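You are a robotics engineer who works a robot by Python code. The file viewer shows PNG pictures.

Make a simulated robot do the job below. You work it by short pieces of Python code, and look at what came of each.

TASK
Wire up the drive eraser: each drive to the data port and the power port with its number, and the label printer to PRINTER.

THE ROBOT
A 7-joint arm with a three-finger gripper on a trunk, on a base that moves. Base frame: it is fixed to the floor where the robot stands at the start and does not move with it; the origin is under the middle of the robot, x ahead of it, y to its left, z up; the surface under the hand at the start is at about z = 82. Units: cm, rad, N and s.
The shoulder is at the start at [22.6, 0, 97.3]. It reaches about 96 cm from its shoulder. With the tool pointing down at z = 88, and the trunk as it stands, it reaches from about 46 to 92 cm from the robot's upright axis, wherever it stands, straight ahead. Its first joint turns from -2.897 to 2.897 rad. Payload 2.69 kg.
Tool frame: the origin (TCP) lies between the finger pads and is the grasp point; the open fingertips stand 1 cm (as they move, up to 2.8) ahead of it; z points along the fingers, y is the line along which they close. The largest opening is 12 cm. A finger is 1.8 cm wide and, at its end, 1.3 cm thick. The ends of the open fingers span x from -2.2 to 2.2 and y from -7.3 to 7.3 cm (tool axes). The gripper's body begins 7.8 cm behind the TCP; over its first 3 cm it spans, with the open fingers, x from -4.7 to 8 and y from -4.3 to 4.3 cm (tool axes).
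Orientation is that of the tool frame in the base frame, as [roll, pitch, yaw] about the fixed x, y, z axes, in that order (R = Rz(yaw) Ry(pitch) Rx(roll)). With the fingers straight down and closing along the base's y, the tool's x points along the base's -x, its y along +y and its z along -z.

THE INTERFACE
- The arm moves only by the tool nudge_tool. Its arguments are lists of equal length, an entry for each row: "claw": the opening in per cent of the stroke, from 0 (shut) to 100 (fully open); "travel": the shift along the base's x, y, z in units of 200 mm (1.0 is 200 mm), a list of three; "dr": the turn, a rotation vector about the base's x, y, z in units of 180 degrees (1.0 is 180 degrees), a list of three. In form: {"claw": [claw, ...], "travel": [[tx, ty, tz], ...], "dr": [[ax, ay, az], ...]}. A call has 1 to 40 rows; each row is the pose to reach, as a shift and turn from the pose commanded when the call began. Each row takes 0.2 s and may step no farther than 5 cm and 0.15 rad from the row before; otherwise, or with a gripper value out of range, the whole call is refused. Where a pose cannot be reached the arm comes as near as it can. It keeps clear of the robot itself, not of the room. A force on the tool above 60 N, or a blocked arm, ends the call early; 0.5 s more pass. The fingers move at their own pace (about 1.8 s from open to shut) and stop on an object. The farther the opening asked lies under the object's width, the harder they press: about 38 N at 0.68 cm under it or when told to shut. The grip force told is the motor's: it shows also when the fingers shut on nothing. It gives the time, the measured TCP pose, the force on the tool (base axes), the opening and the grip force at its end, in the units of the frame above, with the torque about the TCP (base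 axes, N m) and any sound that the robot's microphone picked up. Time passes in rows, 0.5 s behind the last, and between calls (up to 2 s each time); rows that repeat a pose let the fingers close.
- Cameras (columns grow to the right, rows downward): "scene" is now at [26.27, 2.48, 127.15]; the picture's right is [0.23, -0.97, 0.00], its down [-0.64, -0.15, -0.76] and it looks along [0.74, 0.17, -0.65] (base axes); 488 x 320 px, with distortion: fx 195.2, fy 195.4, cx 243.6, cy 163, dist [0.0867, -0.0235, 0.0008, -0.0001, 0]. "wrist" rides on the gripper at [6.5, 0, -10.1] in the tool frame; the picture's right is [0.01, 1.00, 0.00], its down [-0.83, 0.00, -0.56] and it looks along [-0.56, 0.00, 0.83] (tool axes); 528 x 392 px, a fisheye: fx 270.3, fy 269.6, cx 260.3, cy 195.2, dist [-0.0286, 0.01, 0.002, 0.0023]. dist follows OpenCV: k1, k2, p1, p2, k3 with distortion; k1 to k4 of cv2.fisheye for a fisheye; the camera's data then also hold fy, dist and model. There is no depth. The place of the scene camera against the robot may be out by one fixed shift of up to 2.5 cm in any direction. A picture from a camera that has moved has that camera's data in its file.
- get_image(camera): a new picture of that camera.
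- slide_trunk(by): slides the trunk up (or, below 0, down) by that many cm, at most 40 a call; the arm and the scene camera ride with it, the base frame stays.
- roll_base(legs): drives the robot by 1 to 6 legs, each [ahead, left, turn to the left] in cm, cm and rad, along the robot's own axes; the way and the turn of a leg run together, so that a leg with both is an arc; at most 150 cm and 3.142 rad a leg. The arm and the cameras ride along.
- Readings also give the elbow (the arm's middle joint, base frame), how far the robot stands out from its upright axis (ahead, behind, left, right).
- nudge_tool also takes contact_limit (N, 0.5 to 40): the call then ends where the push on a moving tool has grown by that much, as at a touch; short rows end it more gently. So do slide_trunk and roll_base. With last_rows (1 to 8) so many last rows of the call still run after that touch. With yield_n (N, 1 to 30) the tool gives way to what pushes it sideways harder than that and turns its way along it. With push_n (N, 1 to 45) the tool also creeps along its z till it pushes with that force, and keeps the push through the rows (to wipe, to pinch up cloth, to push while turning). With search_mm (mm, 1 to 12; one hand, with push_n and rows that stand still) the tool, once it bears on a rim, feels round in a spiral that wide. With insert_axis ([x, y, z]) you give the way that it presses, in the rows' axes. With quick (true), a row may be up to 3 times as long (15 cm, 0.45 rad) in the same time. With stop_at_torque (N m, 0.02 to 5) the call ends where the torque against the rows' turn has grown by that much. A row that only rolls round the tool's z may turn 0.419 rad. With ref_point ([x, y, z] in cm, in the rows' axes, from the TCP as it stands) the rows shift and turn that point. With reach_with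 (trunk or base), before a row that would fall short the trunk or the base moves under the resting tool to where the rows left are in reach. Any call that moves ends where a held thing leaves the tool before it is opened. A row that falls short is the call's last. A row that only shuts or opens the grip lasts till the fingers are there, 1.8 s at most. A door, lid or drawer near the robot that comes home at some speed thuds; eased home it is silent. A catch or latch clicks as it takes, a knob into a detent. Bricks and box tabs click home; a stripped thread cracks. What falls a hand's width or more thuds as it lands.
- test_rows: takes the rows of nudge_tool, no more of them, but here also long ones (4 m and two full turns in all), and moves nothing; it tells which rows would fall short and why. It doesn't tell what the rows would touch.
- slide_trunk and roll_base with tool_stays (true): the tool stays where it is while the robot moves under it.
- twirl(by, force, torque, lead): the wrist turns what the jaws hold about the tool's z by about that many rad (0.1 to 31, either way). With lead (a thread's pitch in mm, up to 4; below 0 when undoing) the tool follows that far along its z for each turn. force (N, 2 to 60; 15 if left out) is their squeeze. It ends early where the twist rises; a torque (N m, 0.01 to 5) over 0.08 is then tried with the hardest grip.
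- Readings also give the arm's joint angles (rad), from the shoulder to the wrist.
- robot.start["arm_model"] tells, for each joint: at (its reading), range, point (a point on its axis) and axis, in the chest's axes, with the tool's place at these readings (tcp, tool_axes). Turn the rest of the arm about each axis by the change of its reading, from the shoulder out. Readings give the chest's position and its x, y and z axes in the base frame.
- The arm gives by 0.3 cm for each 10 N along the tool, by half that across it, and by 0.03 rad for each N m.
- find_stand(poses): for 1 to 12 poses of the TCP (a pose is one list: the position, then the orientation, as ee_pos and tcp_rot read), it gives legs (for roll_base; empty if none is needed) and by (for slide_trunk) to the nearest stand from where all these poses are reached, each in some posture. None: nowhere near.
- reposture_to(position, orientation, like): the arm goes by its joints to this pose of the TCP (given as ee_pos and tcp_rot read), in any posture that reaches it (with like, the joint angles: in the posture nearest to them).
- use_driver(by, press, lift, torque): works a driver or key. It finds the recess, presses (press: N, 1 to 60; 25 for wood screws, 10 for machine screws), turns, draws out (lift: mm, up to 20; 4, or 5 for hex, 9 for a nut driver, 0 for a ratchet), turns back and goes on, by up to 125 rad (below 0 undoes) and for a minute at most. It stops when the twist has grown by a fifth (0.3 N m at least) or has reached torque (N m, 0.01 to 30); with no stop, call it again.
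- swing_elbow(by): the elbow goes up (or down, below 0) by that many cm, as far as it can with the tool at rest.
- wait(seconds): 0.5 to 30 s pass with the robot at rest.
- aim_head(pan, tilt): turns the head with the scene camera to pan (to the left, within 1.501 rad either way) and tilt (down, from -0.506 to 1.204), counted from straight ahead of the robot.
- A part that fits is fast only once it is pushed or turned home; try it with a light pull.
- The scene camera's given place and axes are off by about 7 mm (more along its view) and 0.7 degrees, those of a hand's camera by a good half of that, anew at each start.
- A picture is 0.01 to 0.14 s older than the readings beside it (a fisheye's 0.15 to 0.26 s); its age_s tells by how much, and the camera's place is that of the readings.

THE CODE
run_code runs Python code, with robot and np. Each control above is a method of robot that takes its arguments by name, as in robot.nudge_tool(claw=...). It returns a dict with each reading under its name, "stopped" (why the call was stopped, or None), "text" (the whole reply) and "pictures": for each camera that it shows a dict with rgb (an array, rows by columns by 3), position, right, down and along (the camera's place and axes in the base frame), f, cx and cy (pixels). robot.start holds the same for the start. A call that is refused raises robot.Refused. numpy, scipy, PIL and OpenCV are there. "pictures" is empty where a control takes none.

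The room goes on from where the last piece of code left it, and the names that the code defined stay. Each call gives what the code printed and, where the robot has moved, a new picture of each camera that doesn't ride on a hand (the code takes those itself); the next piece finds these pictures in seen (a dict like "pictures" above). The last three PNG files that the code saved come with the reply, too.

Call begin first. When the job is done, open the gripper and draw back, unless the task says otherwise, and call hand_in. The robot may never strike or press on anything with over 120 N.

Request:
begin()

```text
The code runs in /workdir/runs/start0.
t: 0.0
ee_pos: [48.78, 9.4, 109.31]
tcp_rot: [3.141, 0.002, 3.141]
force: [-0.4, -0.5, 0.0]
moment: [-0.02, -0.01, -0.01]
gripper_width: 12.0
finger_force: 0.1
joint angles: [0.852, 2.016, -0.754, 1.991, -0.752, 2.011, -1.614]
elbow: [45.18, -21.89, 115.0]
trunk travel left (down, up): [-55.0, 6.3]
robot x, y, heading: [-0.19, 0.06, 0.002]
stands out: [54.2, 30.6, 30.6, 30.6]
chest position: [12.62, 0.03, 97.19]
chest axes: [[1.0, 0.0, 0.0], [0.0, 1.0, 0.0], [0.0, 0.0, 1.0]]
head pan, tilt: [0.229, 0.712]
at 0 s; pictures: scene
```

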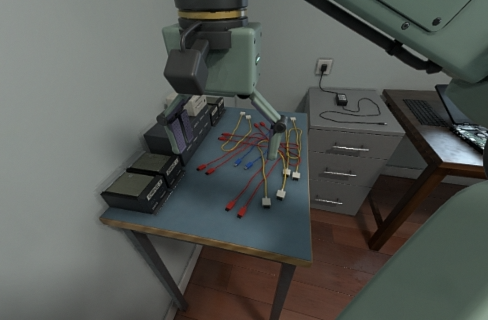

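```python
from PIL import Image
import cv2, json
print({k:v for k,v in robot.start.items() if k not in('pictures','text')})
def save(img,name,s=2):
    im=Image.fromarray(img); im=im.resize((int(im.width*s),int(im.height*s)),Image.LANCZOS); im.save(name)
r=robot.get_image(camera='wrist')
print(r['text'])
p=r['pictures']['wrist']
print({k:v for k,v in p.items() if k!='rgb'})
save(p['rgb'],'w.png',2)
s=robot.start['pictures']['scene']
print({k:v for k,v in s.items() if k!='rgb'})
save(s['rgb'][60:280,80:340],'s.png',4)
```

```text
{'stopped': None, 't': 0.0, 'ee_pos': [48.78, 9.4, 109.31], 'tcp_rot': [3.141, 0.002, 3.141], 'force': [-0.4, -0.5, 0.0], 'moment': [-0.02, -0.01, -0.01], 'gripper_width': 12.0, 'finger_force': 0.1, 'joint angles': [0.852, 2.016, -0.754, 1.991, -0.752, 2.011, -1.614], 'elbow': [45.18, -21.89, 115.0], 'trunk travel left (down, up)': [-55.0, 6.3], 'robot x, y, heading': [-0.19, 0.06, 0.002], 'stands out': [54.2, 30.6, 30.6, 30.6], 'chest position': [12.62, 0.03, 97.19], 'chest axes': [[1.0, 0.0, 0.0], [0.0, 1.0, 0.0], [0.0, 0.0, 1.0]], 'head pan, tilt': [0.229, 0.712], 'arm_model': {'at': [0.85155, 2.01498, -0.75346, 1.99177, -0.75224, 2.00992, -1.61391], 'range': [[-2.86234, 2.86234], [-1.15192, 2.16421], [-2.56563, 2.56563], [0.03491, 2.56563], [-2.86234, 2.86234], [-2.00713, 2.00713], [-3.00197, 3.00197]], 'point': [[10.0, 0.0, 10.0], [10.0, 0.0, 0.0], [16.42, -7.34, 4.64], [32.5, -22.03, 17.79], [35.3, -12.81, 25.03], [36.24, 9.32, 35.45], [36.24, 9.32, 28.45]], 'axis': [[0.0, 0.0, -1.0], [-0.7523, -0.6588, 0.0], [0.5949, -0.6793, 0.4298], [-0.7424, -0.2593, 0.6177], [0.0382, 0.9041, 0.4255], [-0.9991, 0.0426, -0.0008], [0.0009, 0.0003, -1.0]], 'slides': [False, False, False, False, False, False, False], 'tcp': [36.26, 9.33, 11.91], 'tool_axes':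 [[-1.0, -0.0005, -0.0009], [-0.0005, 1.0, 0.0003], [0.0009, 0.0003, -1.0]]}}
taken
{'position': array([ 42.34,   9.31, 119.38]), 'right': array([-5.1e-03,  1.0e+00,  6.0e-04]), 'down': array([0.8306, 0.0038, 0.5568]), 'along': array([ 0.5568,  0.0033, -0.8307]), 'f': 270.3, 'cx': 260.3, 'cy': 195.2, 'fy': 269.6, 'dist': array([-0.0286,  0.01  ,  0.002 ,  0.0023]), 'model': 'fisheye', 'age_s': 0.195}
{'position': array([ 26.27,   2.48, 127.15]), 'right': array([ 0.2264, -0.974 ,  0.    ]), 'down': array([-0.6366, -0.148 , -0.7569]), 'along': array([ 0.7372,  0.1714, -0.6535]), 'f': 195.2, 'cx': 243.6, 'cy': 163.0, 'fy': 195.4, 'dist': array([ 0.0867, -0.0235,  0.0008, -0.0001,  0.    ]), 'model': 'radial', 'age_s': 0.04}
at 0 s; pictures: w.png, s.png
```

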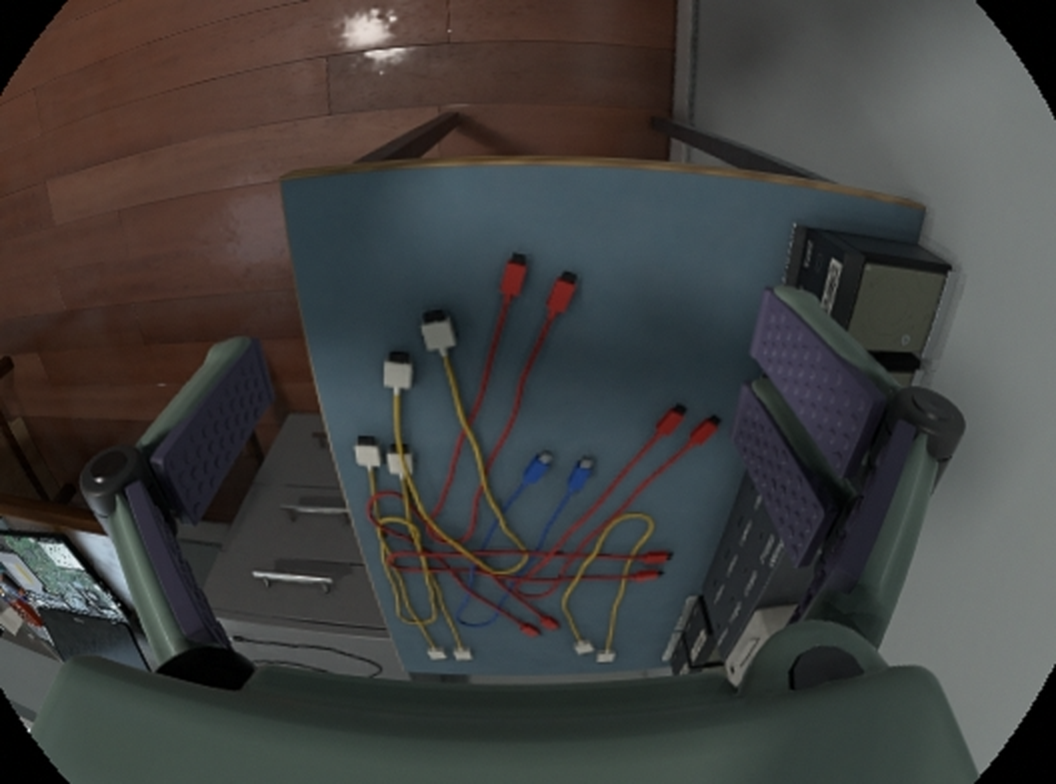

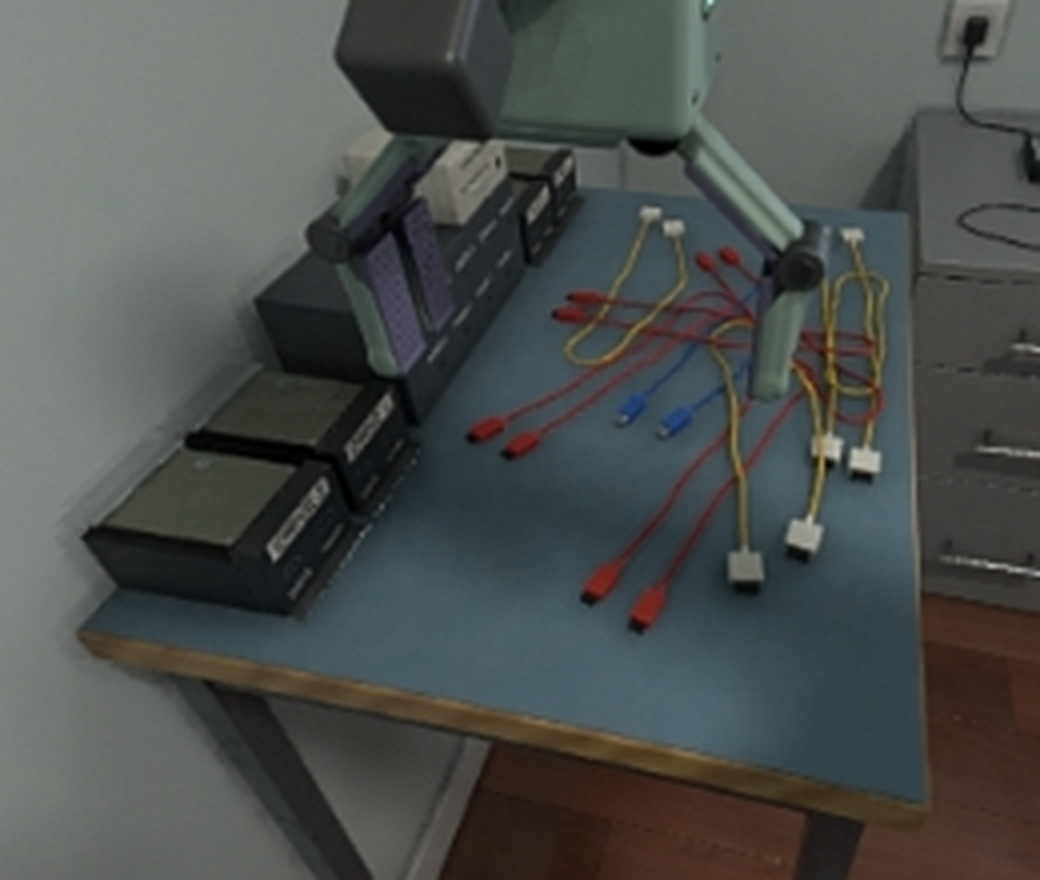

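```python
from scipy.spatial.transform import Rotation as Rot
import time
ST={'r':robot.start}
def upd(r):
    if 'ee_pos' in r: ST['r']=r
    return r
def Rof(rpy): return Rot.from_euler('xyz',rpy).as_matrix()
def camR(p): return np.array([p['right'],p['down'],p['along']],float).T
def Kof(p): return np.array([[p['f'],0,p['cx']],[0,p.get('fy',p['f']),p['cy']],[0,0,1.]])
def ray(p,uv):
    uv=np.array(uv,float).reshape(-1,1,2)
    if p['model']=='fisheye':
        x=(uv[:,0,0]-p['cx'])/p['f']; y=(uv[:,0,1]-p['cy'])/p['fy']
        td=np.hypot(x,y); th=td.copy(); k=p['dist']
        for i in range(20): th=td/(1+k[0]*th**2+k[1]*th**4+k[2]*th**6+k[3]*th**8)
        s=np.sin(th)/np.maximum(td,1e-9)
        d=np.stack([x*s,y*s,np.cos(th)],1)
    else:
        n=cv2.undistortPoints(uv,Kof(p),np.array(p['dist'])).reshape(-1,2)
        d=np.c_[n,np.ones(len(n))]; d/=np.linalg.norm(d,axis=1)[:,None]
    return d@camR(p).T
def proj(p,X):
    X=np.array(X,float).reshape(-1,3); c=(X-p['position'])@camR(p)
    if p['model']=='fisheye':
        r=np.hypot(c[:,0],c[:,1]); th=np.arctan2(r,c[:,2]); k=p['dist']
        td=th*(1+k[0]*th**2+k[1]*th**4+k[2]*th**6+k[3]*th**8); s=td/np.maximum(r,1e-9)
        return np.stack([p['cx']+p['f']*c[:,0]*s,p['cy']+p['fy']*c[:,1]*s],1)
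    uv,_=cv2.projectPoints(c.reshape(-1,1,3),np.zeros(3),np.zeros(3),Kof(p),np.array(p['dist']))
    return uv.reshape(-1,2)
def onplane(p,uv,val,ax=2):
    d=ray(p,uv); t=(val-p['position'][ax])/d[:,ax]
    return p['position']+d*t[:,None]
np.set_printoptions(precision=2,suppress=True,linewidth=150)
W0=p; S0=s
print('table corners',onplane(W0,np.array([[284,178],[925,207],[405,676]])/2,82))
print('table corners',onplane(S0,np.array([[80,635],[925,800],[905,213],[590,190]])/4+[80,60],82))
ims=[]
for pan,tilt in [(-0.6,0.7),(-1.4,0.8),(0.9,0.7)]:
    r=upd(robot.aim_head(pan=pan,tilt=tilt))
    q=robot.get_image(camera='scene')['pictures']['scene']
    ims.append(q)
save(np.vstack([q['rgb'] for q in ims]),'a.png',1.6)
r=upd(robot.aim_head(pan=0.0,tilt=0.7))
print(r['text'])
```

```text
table corners [[ 48.7   -7.97  82.  ]
 [ 48.32  43.92  82.  ]
 [122.17  -8.61  82.  ]]
table corners [[ 47.45  45.42  82.  ]
 [ 48.71  -7.64  82.  ]
 [120.73  -7.26  82.  ]
 [118.46  32.54  82.  ]]
t: 7.2
ee_pos: [48.78, 9.4, 109.31]
tcp_rot: [3.141, 0.004, 3.141]
force: [-0.7, 0.7, -0.5]
moment: [0.0, -0.01, -0.01]
gripper_width: 12.0
finger_force: 0.1
joint angles: [0.852, 2.016, -0.754, 1.991, -0.752, 2.011, -1.614]
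elbow: [45.18, -21.89, 115.0]
trunk travel left (down, up): [-55.0, 6.3]
robot x, y, heading: [-0.19, 0.06, 0.002]
stands out: [54.2, 30.6, 30.6, 30.6]
chest position: [12.62, 0.03, 97.19]
chest axes: [[1.0, 0.0, 0.0], [0.0, 1.0, 0.0], [0.0, 0.0, 1.0]]
head pan, tilt: [0.002, 0.702]
at 7 s; pictures: scene, a.png
```

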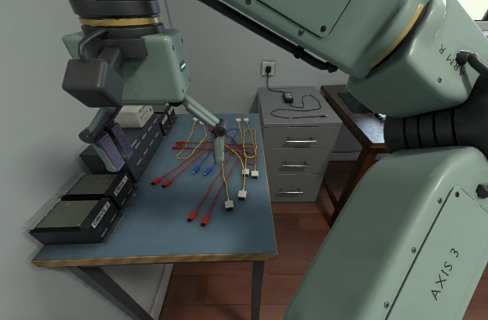

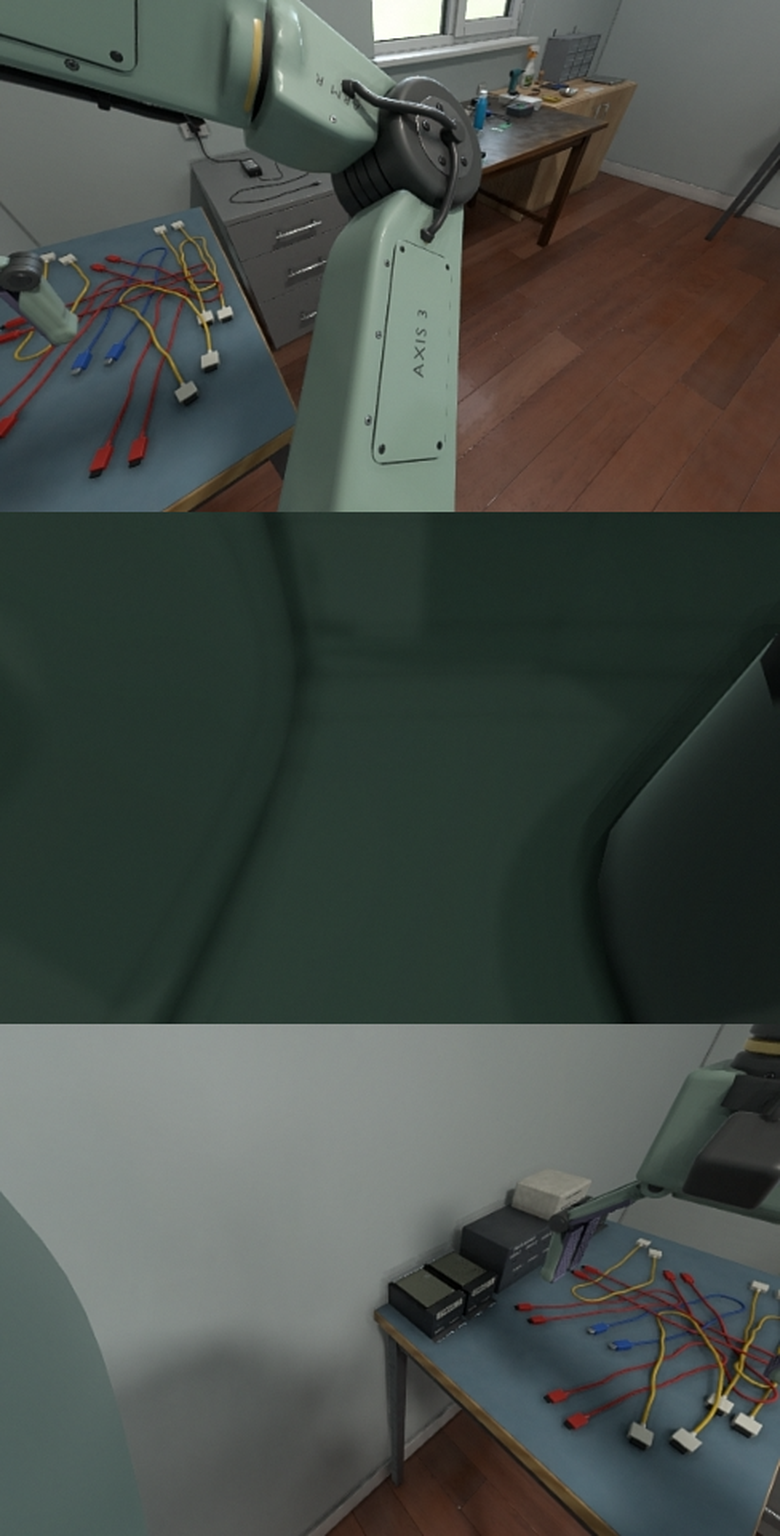

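```python
print(onplane(S0,[[311,207],[355,215],[375,249],[185,310]],0))
q=ims[0]
print(onplane(q,np.array([[542,246],[708,238],[600,168],[275,347]])/1.6,0))
q=seen['scene']
print(onplane(q,[[273,202],[316,202],[337,222]],0))
def topview(p,x0,x1,y0,y1,z,s=10):
    # picture: right = +x, up = +y
    xs=np.arange(x0,x1,1/s); ys=np.arange(y1,y0,-1/s)
    X,Y=np.meshgrid(xs,ys); P=np.stack([X.ravel(),Y.ravel(),np.full(X.size,z)],1)
    uv=proj(p,P).astype(np.float32).reshape(X.shape+(2,))
    return cv2.remap(p['rgb'],uv[...,0],uv[...,1],cv2.INTER_CUBIC)
save(topview(W0,45,125,-12,48,82.5,12),'t.png',1)
```

```text
[[130.44 -27.41   0.  ]
 [130.86 -58.45   0.  ]
 [106.7  -65.41   0.  ]
 [ 48.99  39.06   0.  ]]
[[ 105.68 -183.05    0.  ]
 [  51.91 -276.03    0.  ]
 [ 150.1  -328.07    0.  ]
 [ 128.24  -11.57    0.  ]]
[[128.24 -23.73   0.  ]
 [128.67 -58.31   0.  ]
 [110.69 -68.14   0.  ]]
at 7 s; pictures: t.png
```

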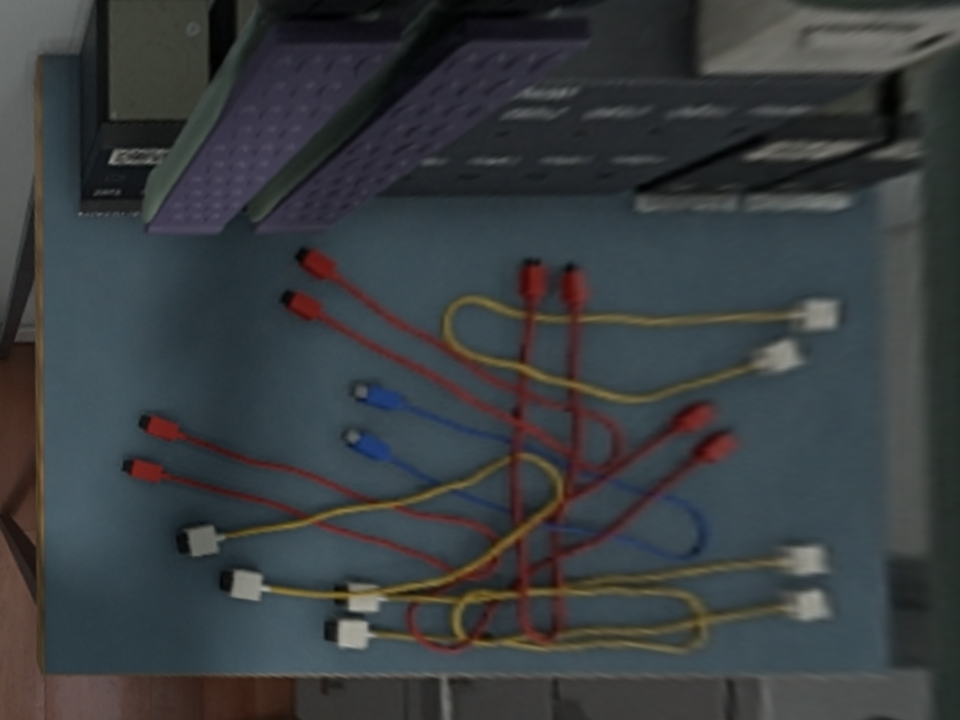

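```python
r=ST['r']
CMD={'p':np.array(r['ee_pos'],float),'R':Rof(r['tcp_rot']),'claw':100.}
def toolR(yaw,tilt,roll=0):
    # yaw: heading (deg) of the direction tool -x points to (plug direction); tilt: fingers lean toward that direction
    a=np.radians(yaw); t=np.radians(tilt)
    f=np.array([np.cos(a),np.sin(a),0]); up=np.array([0,0,1.])
    z=np.sin(t)*f-np.cos(t)*up; x=-np.cos(t)*f-np.sin(t)*up
    R=np.stack([x,np.cross(z,x),z],1)
    return Rot.from_rotvec(f*np.radians(roll)).as_matrix()@R
def rpy(R): return Rot.from_matrix(R).as_euler('xyz').tolist()
def rows_to(p,R,p0,R0,step=4.0,astep=0.13,nmin=1):
    d=np.array(p,float)-p0; rv=Rot.from_matrix(R@R0.T).as_rotvec()
    n=max(nmin,int(np.ceil(np.linalg.norm(d)/step)),int(np.ceil(np.linalg.norm(rv)/astep)))
    return [(d*i/n/20).tolist() for i in range(1,n+1)],[(rv*i/n/np.pi).tolist() for i in range(1,n+1)]
tr,dr=rows_to([70,15,100],toolR(90,30),CMD['p'],CMD['R'])
t=robot.test_rows(claw=[100]*len(tr),travel=tr,dr=dr); print(t['text'])
for P in [[115,28,87],[55,28,87]]:
    print(robot.find_stand(poses=[P+rpy(toolR(90,30))])['text'])
```

```text
would fall short: row 11, 12, 13 (row 11: joint 6, 7 at its end (1 is at the shoulder); short by 1.7 cm and 0.122 rad; another posture of the arm reaches the last pose; with reach_with the robot looks for a place from which the rows are in reach)
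legs: [[75.0, -30.0, 0.0]]
by: 0.0
legs: []
by: 0.0
at 7 s; pictures: scene
```

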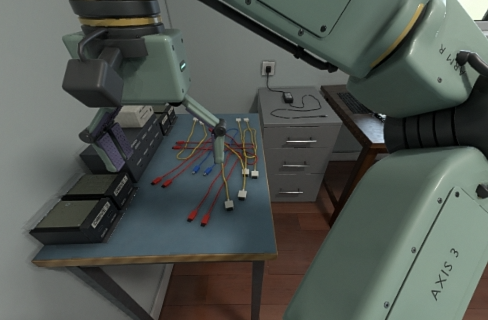

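```python
ims=[]
for pan,tilt in [(-0.8,1.1),(-0.85,0.6)]:
    r=upd(robot.aim_head(pan=pan,tilt=tilt))
    q=robot.get_image(camera='scene')['pictures']['scene']
    im=q['rgb'].copy()
    for c in [(0,0),(15,-52),(68,-50)]:
        P=np.array([[c[0]+30.6*np.cos(a),c[1]+30.6*np.sin(a),0] for a in np.linspace(0,6.28,40)])
        ok=((P-q['position'])@q['along'])>20
        for u in proj(q,P[ok]):
            if abs(u).max()<2000: cv2.circle(im,tuple(int(x) for x in u),1,(255,255,0),-1)
    ims.append(im)
save(np.vstack(ims),'a.png',1.5)
r=upd(robot.aim_head(pan=0.0,tilt=0.7))
```

```text
at 12 s; pictures: scene, a.png
```

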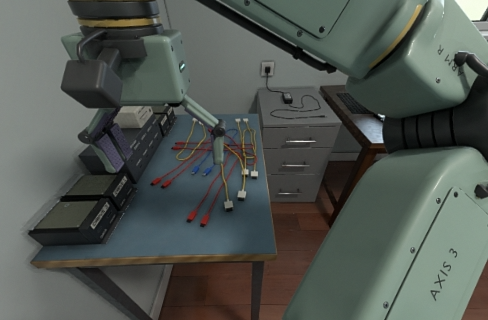

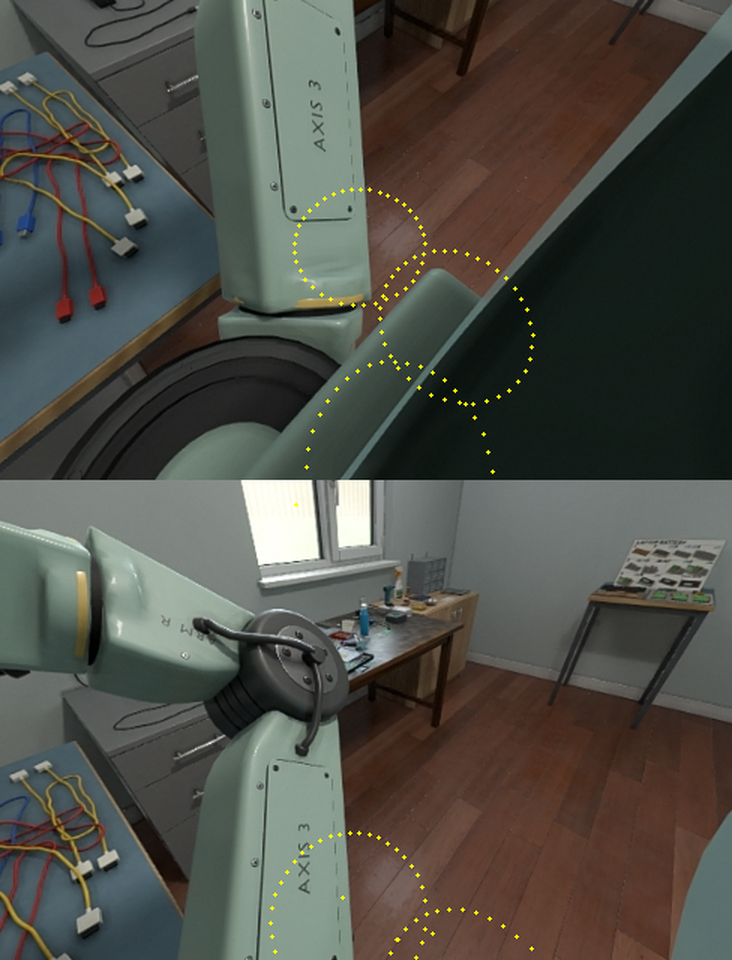

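```python
r=upd(robot.roll_base(legs=[[10,-58,0],[25,0,0],[0,0,np.pi/2]]))
print(r['text'])
r=upd(robot.aim_head(pan=-0.5,tilt=0.9))
```

```text
t: 21.8
ee_pos: [25.04, -9.03, 109.21]
tcp_rot: [-3.139, 0.001, -1.574]
force: [-0.5, 0.2, 0.7]
moment: [-0.03, -0.02, 0.0]
gripper_width: 12.0
finger_force: 0.0
joint angles: [0.852, 2.016, -0.754, 1.991, -0.752, 2.011, -1.614]
elbow: [56.33, -12.74, 115.14]
trunk travel left (down, up): [-55.0, 6.3]
robot x, y, heading: [34.44, -57.65, 1.569]
stands out: [54.2, 30.6, 30.6, 30.6]
chest position: [34.22, -45.5, 97.27]
chest axes: [[0.0034, 1.0, 0.0], [-1.0, 0.0034, -0.0002], [-0.0002, 0.0, 1.0]]
head pan, tilt: [-0.002, 0.7]
at 23 s; pictures: scene
```

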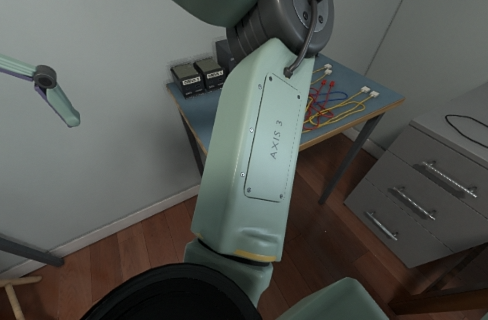

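```python
r=upd(robot.roll_base(legs=[[10,-20,0],[0,-16,0]]))
print(r['text'])
r=upd(robot.aim_head(pan=0,tilt=0.75))
r=robot.get_image(camera='wrist'); save(r['pictures']['wrist']['rgb'],'w.png',2)
```

```text
t: 26.9
ee_pos: [61.5, 0.81, 109.1]
tcp_rot: [-3.141, 0.001, -1.574]
force: [-0.6, -0.1, 0.7]
moment: [0.04, -0.03, 0.02]
gripper_width: 12.0
finger_force: 0.0
joint angles: [0.852, 2.014, -0.754, 1.991, -0.752, 2.009, -1.614]
elbow: [92.66, -3.07, 114.97]
trunk travel left (down, up): [-55.0, 6.3]
robot x, y, heading: [70.75, -47.83, 1.562]
stands out: [54.2, 30.6, 30.6, 30.6]
chest position: [70.75, -35.45, 97.23]
chest axes: [[0.0034, 1.0, 0.0], [-1.0, 0.0034, -0.0002], [-0.0002, 0.0, 1.0]]
head pan, tilt: [-0.497, 0.901]
at 28 s; pictures: scene, w.png
```

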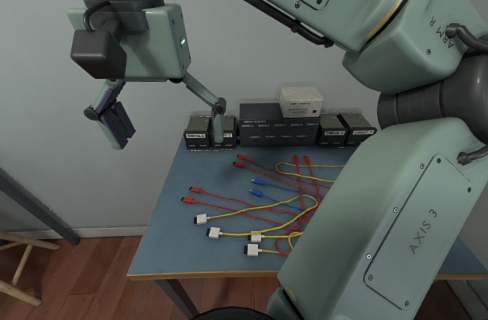

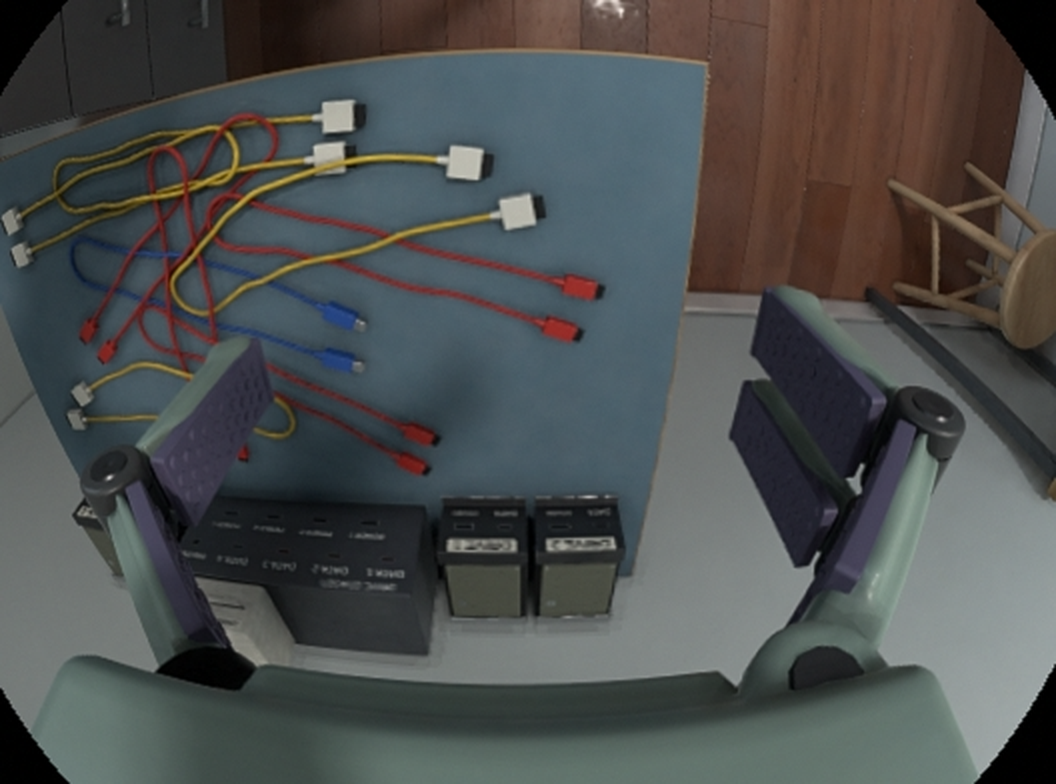

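```python
CL={'c':100.}
def pose():
    r=ST['r']; return np.array(r['ee_pos'],float),Rof(r['tcp_rot'])
def brief(r):
    p,R=np.array(r['ee_pos']),Rof(r['tcp_rot'])
    print('t',r['t'],'p',p,'rpy',r['tcp_rot'],'F',r['force'],'M',r['moment'],'w',r['gripper_width'],'ff',r['finger_force'],'stop:',r['stopped'])
    ex=[l for l in r['text'].split('\n') if not l.startswith(('t:','ee_pos','tcp_rot','force:','moment','gripper_width','finger_force','joint angles','elbow','trunk travel','robot x','stands out','chest','head pan'))]
    if ex: print('   >>',ex)
def goto(p=None,R=None,claw=None,step=4.0,astep=0.13,hold=0,test=True,quiet=False,**kw):
    p0,R0=pose()
    p=p0 if p is None else np.array(p,float); R=R0 if R is None else R
    if claw is not None: CL['c']=float(claw)
    tr,dr=rows_to(p,R,p0,R0,step,astep)
    tr+= [tr[-1]]*hold; dr+=[dr[-1]]*hold
    assert len(tr)<=40, len(tr)
    if test:
        t=robot.test_rows(claw=[CL['c']]*len(tr),travel=tr,dr=dr)['text']
        if 'fall short' in t and not t.startswith('no'):
            print('TEST:',t); raise RuntimeError('unreachable')
    r=upd(robot.nudge_tool(claw=[CL['c']]*len(tr),travel=tr,dr=dr,**kw))
    if not quiet or r['stopped']: brief(r)
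    return r
PICS=[]
def wpic():
    q=robot.get_image(camera='wrist')['pictures']['wrist']
    q['tcp'],q['Rt']=pose(); q['w']=ST['r']['gripper_width']; PICS.append(q); return q
def wshow(q,name='w.png',s=2,box=None):
    im=q['rgb'] if box is None else q['rgb'][box[1]:box[3],box[0]:box[2]]
    save(np.ascontiguousarray(im[::-1,::-1]),name,s)
def frontview(p,x0,x1,z0,z1,y,s=30,gain=1):
    xs=np.arange(x0,x1,1/s); zs=np.arange(z1,z0,-1/s)
    X,Z=np.meshgrid(xs,zs); P=np.stack([X.ravel(),np.full(X.size,y),Z.ravel()],1)
    uv=proj(p,P).astype(np.float32).reshape(X.shape+(2,))
    return np.clip(cv2.remap(p['rgb'],uv[...,0],uv[...,1],cv2.INTER_CUBIC).astype(float)*gain,0,255).astype(np.uint8)
t=robot.test_rows(claw=[100],travel=[[0,0.1,0]],dr=[[0,0,0]]); print(t['text'])
r=goto([84,18,100],toolR(90,30))
print(r['joint angles'],r['elbow'])
q=wpic(); wshow(q)
```

```text
every row is in reach
t 30.9 p [83.99 18.17 99.94] rpy [3.137, 0.527, -1.568] F [0.4, -0.3, 0.2] M [0.01, 0.0, 0.03] w 12.0 ff 0.0 stop: None
   >> ["joints allow a turn about the tool's z of: [4.712, -0.524]"]
[1.431, 1.698, -0.965, 2.121, -1.487, 1.618, -2.409] [105.77, -18.15, 103.95]
at 31 s; pictures: scene, w.png
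```

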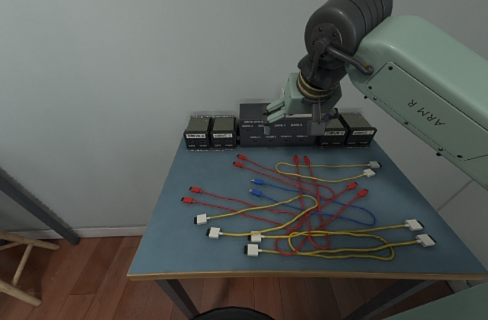

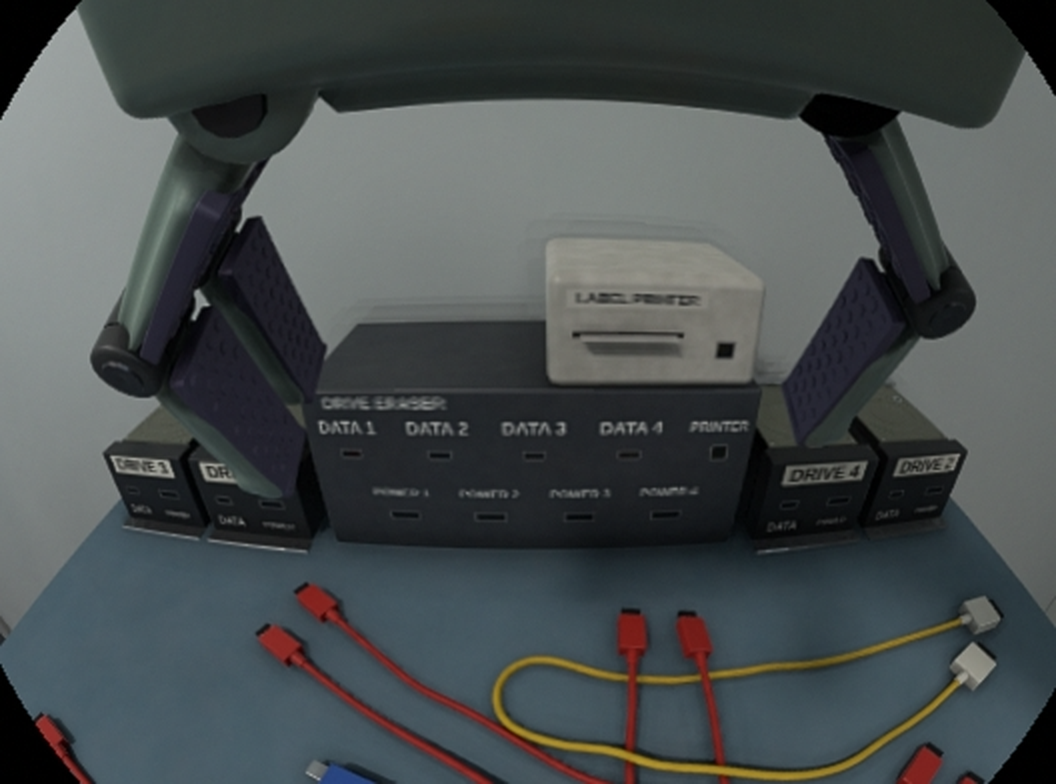

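```python
SV={}
for x in [84,73,61]:
    r=goto([x,25,90.5],toolR(90,30),hold=1)
    print(r['joint angles'],r['elbow'])
    SV[x]=wpic(); wshow(SV[x],f'w{x}.png')
```

```text
t 32.1 p [83.81 24.82 90.59] rpy [-3.134, 0.523, -1.573] F [0.7, 0.2, -0.1] M [-0.02, 0.0, 0.03] w 12.0 ff 0.0 stop: None
   >> ["joints allow a turn about the tool's z of: [5.585, -0.524]"]
[1.339, 1.609, -1.218, 2.072, -1.723, 1.478, -2.407] [105.06, -14.32, 99.83]
t 33.1 p [73.17 25.16 90.62] rpy [3.138, 0.525, -1.575] F [-0.1, 0.1, -0.2] M [-0.01, 0.03, 0.03] w 12.0 ff 0.1 stop: None
   >> ["joints allow a turn about the tool's z of: [5.236, -0.873]"]
[1.127, 1.688, -1.248, 2.122, -1.742, 1.503, -2.131] [102.02, -6.99, 102.38]
t 34.5 p [61.02 24.88 90.47] rpy [3.14, 0.522, -1.566] F [-0.5, 0.2, 0.6] M [0.01, 0.02, 0.0] w 12.0 ff 0.1 stop: None
   >> ["joints allow a turn about the tool's z of: [5.061, -1.047]"]
[0.827, 1.754, -1.299, 2.094, -1.775, 1.56, -1.868] [94.73, 0.87, 105.0]
at 34 s; pictures: scene, w84.png, w73.png, w61.png
```

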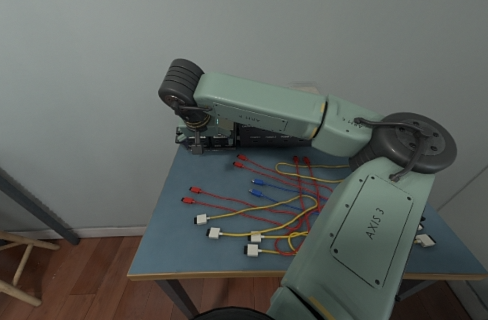

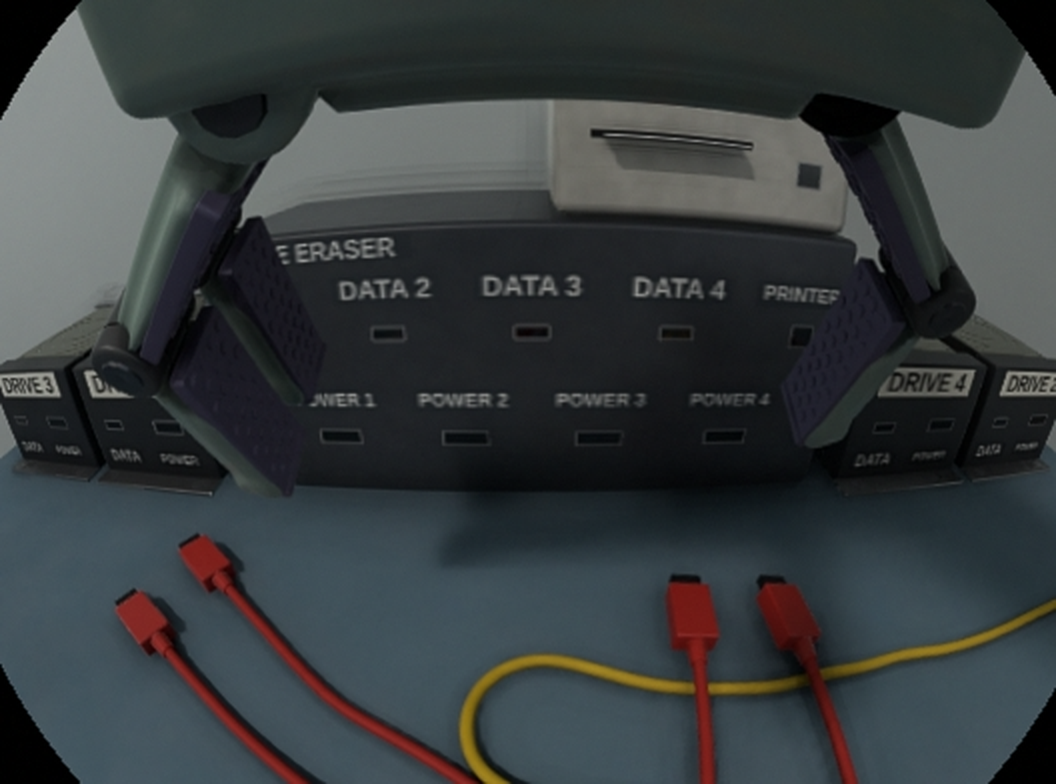

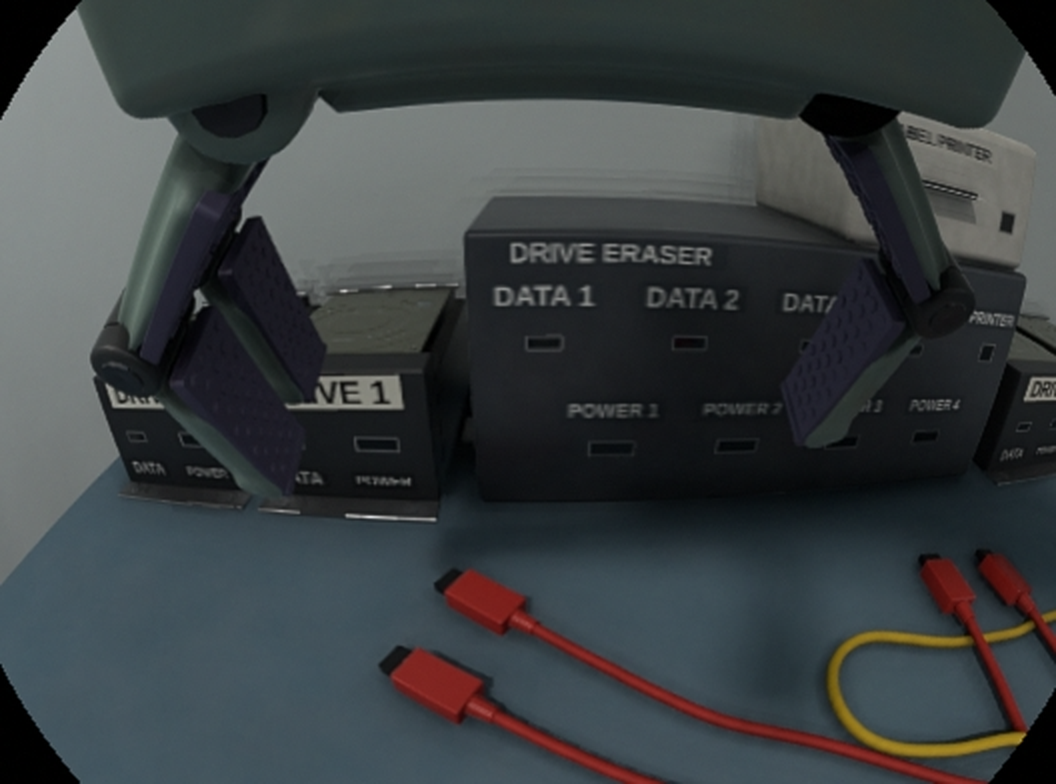

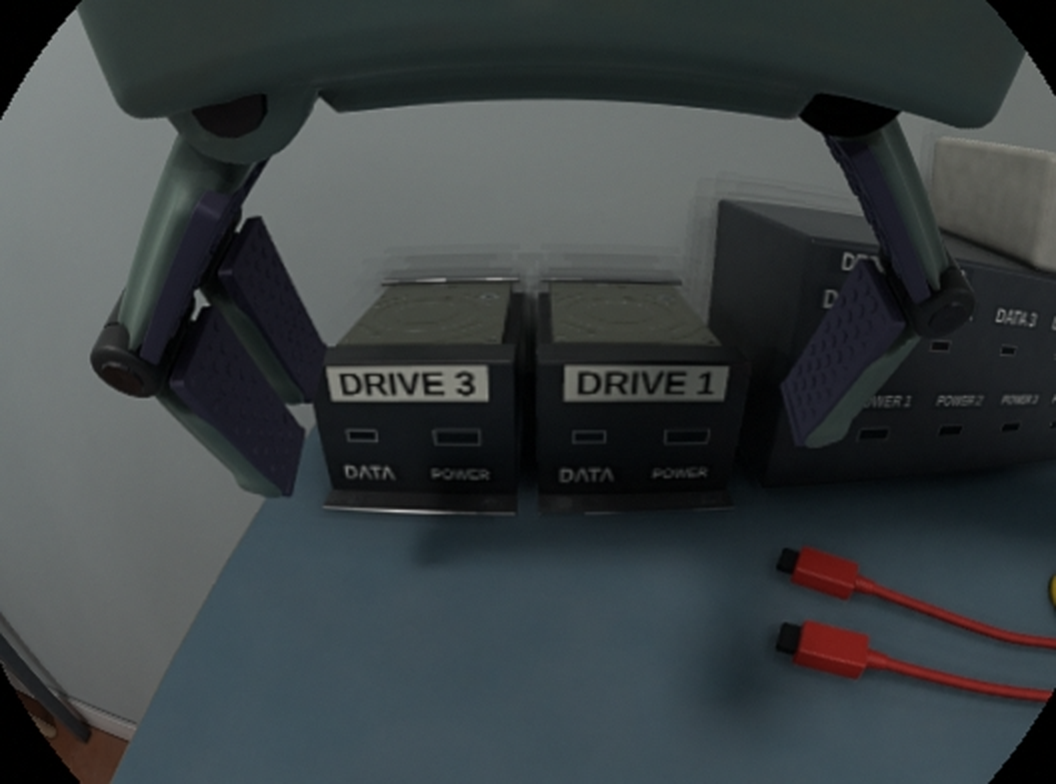

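```python
for x in [95,107]:
    r=goto([x,25,90.5],toolR(90,30),hold=2)
    print(r['joint angles'],r['elbow'])
    SV[x]=wpic(); wshow(SV[x],f'w{x}.png')
r=goto([95,25,96],toolR(90,30),hold=2)
SV['pr']=wpic(); wshow(SV['pr'],f'wpr.png')
```

```text
t 36.7 p [94.8  24.93 90.44] rpy [-3.141, 0.522, -1.567] F [-0.2, -0.3, 0.2] M [-0.05, -0.05, -0.02] w 12.0 ff 0.0 stop: None
   >> ['mean force: [1.05, 0.3, -0.3]', "joints allow a turn about the tool's z of: [5.934, -0.175]"]
[1.471, 1.539, -1.215, 1.913, -1.698, 1.44, -2.719] [106.19, -18.55, 97.99]
TEST: would fall short: row 4, 5, 6 (row 4: joint 7 at its end (1 is at the shoulder); short by 1.1 cm and 0.0 rad; another posture of the arm reaches the last pose; with reach_with the robot looks for a place from which the rows are in reach)
Traceback (most recent call last):
  File "code10", line 3, in <module>
    r=goto([x,25,90.5],toolR(90,30),hold=2)
  File "code8", line 20, in goto
    print('TEST:',t); raise RuntimeError('unreachable')
                      ^^^^^^^^^^^^^^^^^^^^^^^^^^^^^^^^^
RuntimeError: unreachable
at 37 s; pictures: scene, w95.png
```

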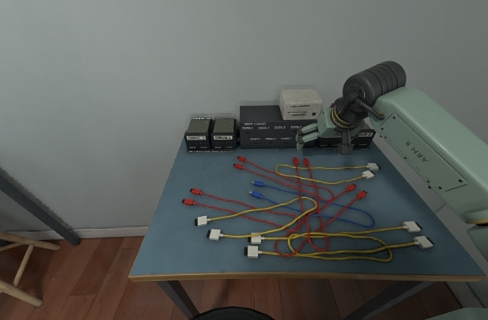

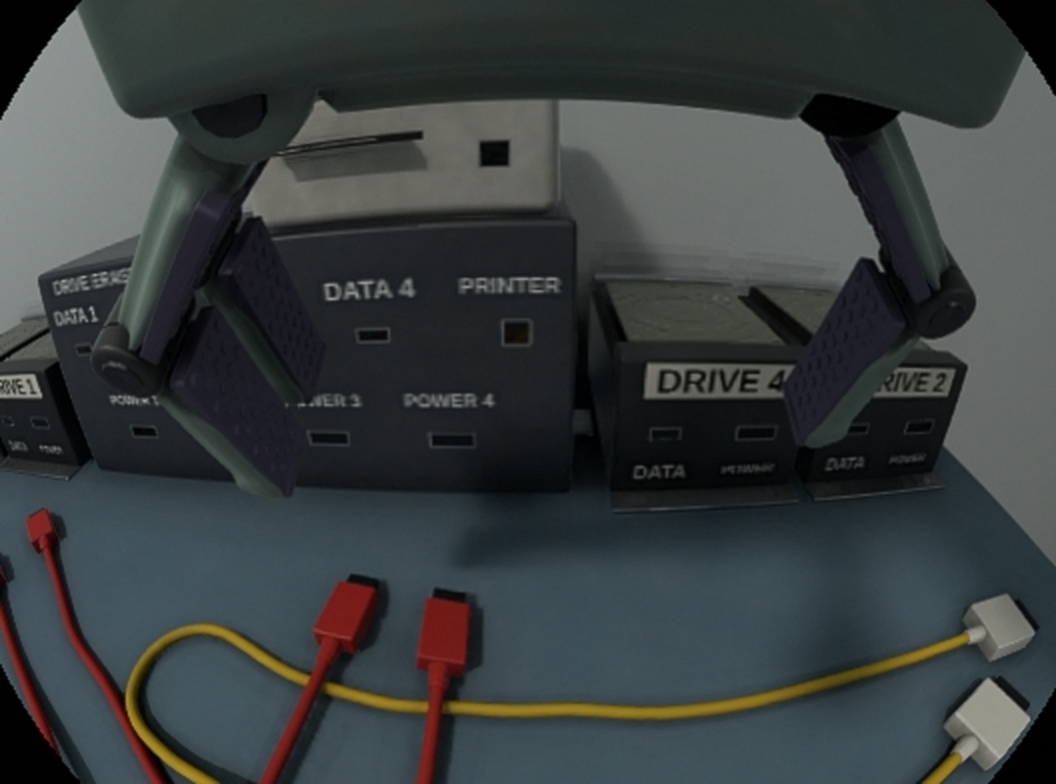

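```python
AM=robot.start['arm_model']
AP=np.array(AM['point']); AX=np.array(AM['axis']); AX=AX/np.linalg.norm(AX,axis=1)[:,None]; Q0=np.array(AM['at']); QR=np.array(AM['range'])
def chest():
    r=ST['r']; return np.array(r['chest position']),np.array(r['chest axes']).T
def fk(q,ch=None,full=False):
    c,C=ch or chest()
    R=np.eye(3); t=np.zeros(3); pts=[]; axs=[]
    for i in range(7):
        pts.append(R@AP[i]+t); axs.append(R@AX[i])
        Ri=Rot.from_rotvec(AX[i]*(q[i]-Q0[i])).as_matrix()
        t=t+R@(AP[i]-Ri@AP[i]); R=R@Ri
    p=R@np.array(AM['tcp'])+t; Rt=R@np.array(AM['tool_axes']).T
    if full: return c+C@p,C@Rt,c+np.array(pts)@C.T,np.array(axs)@C.T
    return c+C@p,C@Rt
def ik(p,R,q0,ch=None,it=60):
    q=np.array(q0,float)
    for k in range(it):
        pp,RR,pts,axs=fk(q,ch,True)
        e=np.r_[(np.array(p)-pp)/30,Rot.from_matrix(R@RR.T).as_rotvec()]
        if np.linalg.norm(e)<1e-4: break
        J=np.r_[np.cross(axs,pp-pts).T/30,axs.T]
        dq=J.T@np.linalg.solve(J@J.T+1e-4*np.eye(6),e)
        q+=dq*min(1,0.3/np.abs(dq).max())
    return q,np.linalg.norm(e)
q=np.array(ST['r']['joint angles']); print(fk(q),pose())
qf=q.copy(); qf[4]+=np.pi; qf[5]*=-1; qf[6]+=np.pi
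print(qf,fk(qf)[0])
for P,yaw in [([55,28,86],90),([115,28,86],90),([60,10,84],165),([63,-1,84],180),([75,-4,84],180),([112,-3,84],0),([112,20,84],0),([102,12,84],30),([72,25,84],150)]:
    for tl in (15,30):
        qq=qf.copy(); p0,R0=fk(qf)
        Rg=toolR(yaw,tl); rv=Rot.from_matrix(Rg@R0.T).as_rotvec()
        for a in np.linspace(0,1,15): qq,e=ik(p0+(np.array(P)-p0)*a,Rot.from_rotvec(rv*a).as_matrix()@R0,qq)
        print(P,yaw,tl,qq,round(e,3),fk(qq,full=True)[2][3],'LIM' if ((qq<QR[:,0])|(qq>QR[:,1])).any() else '')
```

```text
(array([94.91, 24.95, 90.4 ]), array([[ 0.  , -1.  , -0.  ],
       [-0.87, -0.  ,  0.5 ],
       [-0.5 , -0.  , -0.87]])) (array([94.8 , 24.93, 90.44]), array([[ 0.  , -1.  , -0.  ],
       [-0.87, -0.  ,  0.5 ],
       [-0.5 , -0.  , -0.87]]))
[ 1.47  1.54 -1.22  1.91  1.44 -1.44  0.42] [94.91 24.96 90.39]
[55, 28, 86] 90 15 [ 0.57  1.7  -1.41  1.77  1.48 -1.61  1.2 ] 0.0 [ 87.22   6.35 103.34] 
[55, 28, 86] 90 30 [ 0.63  1.67 -1.42  1.98  1.21 -1.55  1.34] 0.0 [ 89.27   5.37 102.29] 
[115, 28, 86] 90 15 [ 1.27  1.6  -1.31  1.07  1.52 -1.56 -0.21] 0.0 [104.2  -11.58 100.29] 
[115, 28, 86] 90 30 [ 1.43  1.48 -1.23  1.32  1.48 -1.36 -0.16] 0.0 [106.07 -17.34  96.27] 
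[60, 10, 84] 165 15 [ 0.99  1.56 -1.3   2.32  1.74 -1.52  0.03] 0.0 [99.25 -3.07 98.74] 
[60, 10, 84] 165 30 [ 1.15  1.39 -1.29  2.39  1.7  -1.37 -0.09] 0.0 [102.11  -8.1   92.65] 
[63, -1, 84] 180 15 [ 1.19  1.52 -1.21  2.6   1.9  -1.54 -0.13] 0.0 [103.13  -9.13  97.55] LIM
[63, -1, 84] 180 30 [ 1.37  1.31 -1.23  2.61  1.9  -1.47 -0.32] 0.0 [104.63 -15.44  89.94] LIM
[75, -4, 84] 180 15 [ 1.66  1.39 -1.16  2.62  2.   -1.71 -0.56] 0.0 [106.7  -25.62  93.12] LIM
[75, -4, 84] 180 30 [ 1.78  1.2  -1.19  2.56  2.06 -1.71 -0.72] 0.0 [104.81 -29.65  86.34] 
[112, -3, 84] 0 15 [ 2.01  1.53 -1.31  2.08  1.39 -1.83  1.57] 0.0 [104.83 -37.99  97.57] 
[112, -3, 84] 0 30 [ 2.02  1.52 -1.36  2.25  1.13 -1.86  1.67] 0.0 [104.77 -38.12  96.97] 
[112, 20, 84] 0 15 [ 1.38  1.6  -1.38  1.47  1.31 -1.78  1.61] 0.0 [105.61 -15.51  99.78] 
[112, 20, 84] 0 30 [ 1.38  1.59 -1.43  1.63  1.07 -1.82  1.72] 0.0 [105.61 -15.41  99.23] 
[102, 12, 84] 30 15 [ 1.64  1.57 -1.34  2.03  1.41 -1.74  1.39] 0.0 [107.05 -24.83  98.9 ] 
[102, 12, 84] 30 30 [ 1.68  1.54 -1.37  2.22  1.13 -1.73  1.5 ] 0.0 [107.05 -26.02  97.73] 
[72, 25, 84] 150 15 [ 1.04  1.54 -1.33  1.86  1.67 -1.55 -0.22] 0.0 [100.36  -4.53  98.09] 
[72, 25, 84] 150 30 [ 1.17  1.4  -1.29  1.94  1.67 -1.4  -0.3 ] 0.0 [102.46  -8.63  93.05]
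at 37 s; pictures: none, as the robot has not moved
```

```python
r=goto([92,15,102],toolR(90,30))
r=goto([72,8,114],toolR(90,30))
q=np.array(r['joint angles']); print(q)
qf=q.copy(); qf[4]+=np.pi; qf[5]*=-1; qf[6]+=np.pi
try:
    r=upd(robot.reposture_to(position=[72,8,114],orientation=rpy(toolR(90,30)),like=qf.tolist())); print(r['text'])
except robot.Refused as e: print('refused',e)
```

```text
t 38.0 p [ 92.3   14.99 102.11] rpy [-3.137, 0.526, -1.57] F [0.0, 0.5, -0.6] M [-0.04, -0.02, 0.02] w 12.0 ff 0.0 stop: None
   >> ["joints allow a turn about the tool's z of: [3.665, -0.349]"]
t 39.9 p [ 71.79   8.37 113.58] rpy [3.14, 0.523, -1.575] F [0.4, -1.1, 0.8] M [-0.03, 0.01, 0.01] w 12.0 ff 0.2 stop: None
   >> ["joints allow a turn about the tool's z of: [0.0, -0.873]"]
[ 1.31  2.01 -0.61  2.1  -1.12  1.8  -2.07]
t: 45.1
ee_pos: [71.97, 8.01, 114.01]
tcp_rot: [3.141, 0.527, -1.571]
force: [-0.3, 0.1, 0.2]
moment: [-0.03, -0.03, -0.01]
gripper_width: 12.0
finger_force: 0.1
joint angles: [1.286, 1.991, -0.595, 2.089, 2.009, -1.838, 1.082]
elbow: [100.57, -14.7, 115.3]
trunk travel left (down, up): [-55.8, 5.5]
robot x, y, heading: [70.79, -47.83, 1.562]
stands out: [58.5, 30.6, 30.6, 36.4]
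chest position: [70.88, -35.51, 98.17]
chest axes: [[0.0034, 1.0, -0.0001], [-1.0, 0.0034, 0.0], [0.0, 0.0001, 1.0]]
head pan, tilt: [0.002, 0.75]
at 45 s; pictures: scene
```

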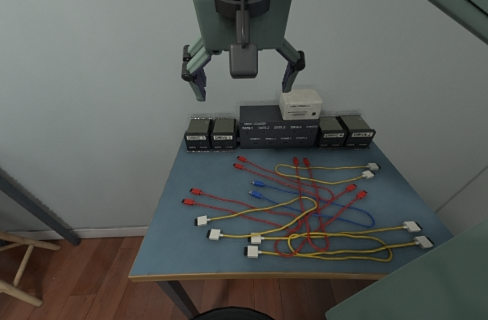

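```python
r=upd(robot.roll_base(legs=[[-5,0,0]])); print(r['robot x, y, heading'])
TV=[]
for P in [[70,10,103],[87,10,103],[104,10,103]]:
    r=goto(P,toolR(90,-10),hold=2,quiet=True); print(r['joint angles'],r['elbow'])
    q=wpic(); TV.append(q); wshow(q,f'w{P[0]}.png')
```

```text
[70.68, -52.97, 1.565]
[0.934, 1.974, -1.161, 1.703, 2.203, -1.988, 0.983] [95.23, -8.32, 113.45]
[1.26, 2.014, -1.23, 1.609, 2.142, -2.011, 0.522] [100.23, -17.68, 114.64]
TEST: would fall short: row 3, 4, 5, 6, 7 (row 3: the arm would meet the robot's body; short by 2.9 cm and 0.0 rad; another posture of the arm reaches the last pose; with reach_with the robot looks for a place from which the rows are in reach)
Traceback (most recent call last):
  File "code13", line 5, in <module>
    r=goto(P,toolR(90,-10),hold=2,quiet=True); print(r['joint angles'],r['elbow'])
  File "code8", line 20, in goto
    print('TEST:',t); raise RuntimeError('unreachable')
                      ^^^^^^^^^^^^^^^^^^^^^^^^^^^^^^^^^
RuntimeError: unreachable
at 50 s; pictures: scene, w70.png, w87.png
```

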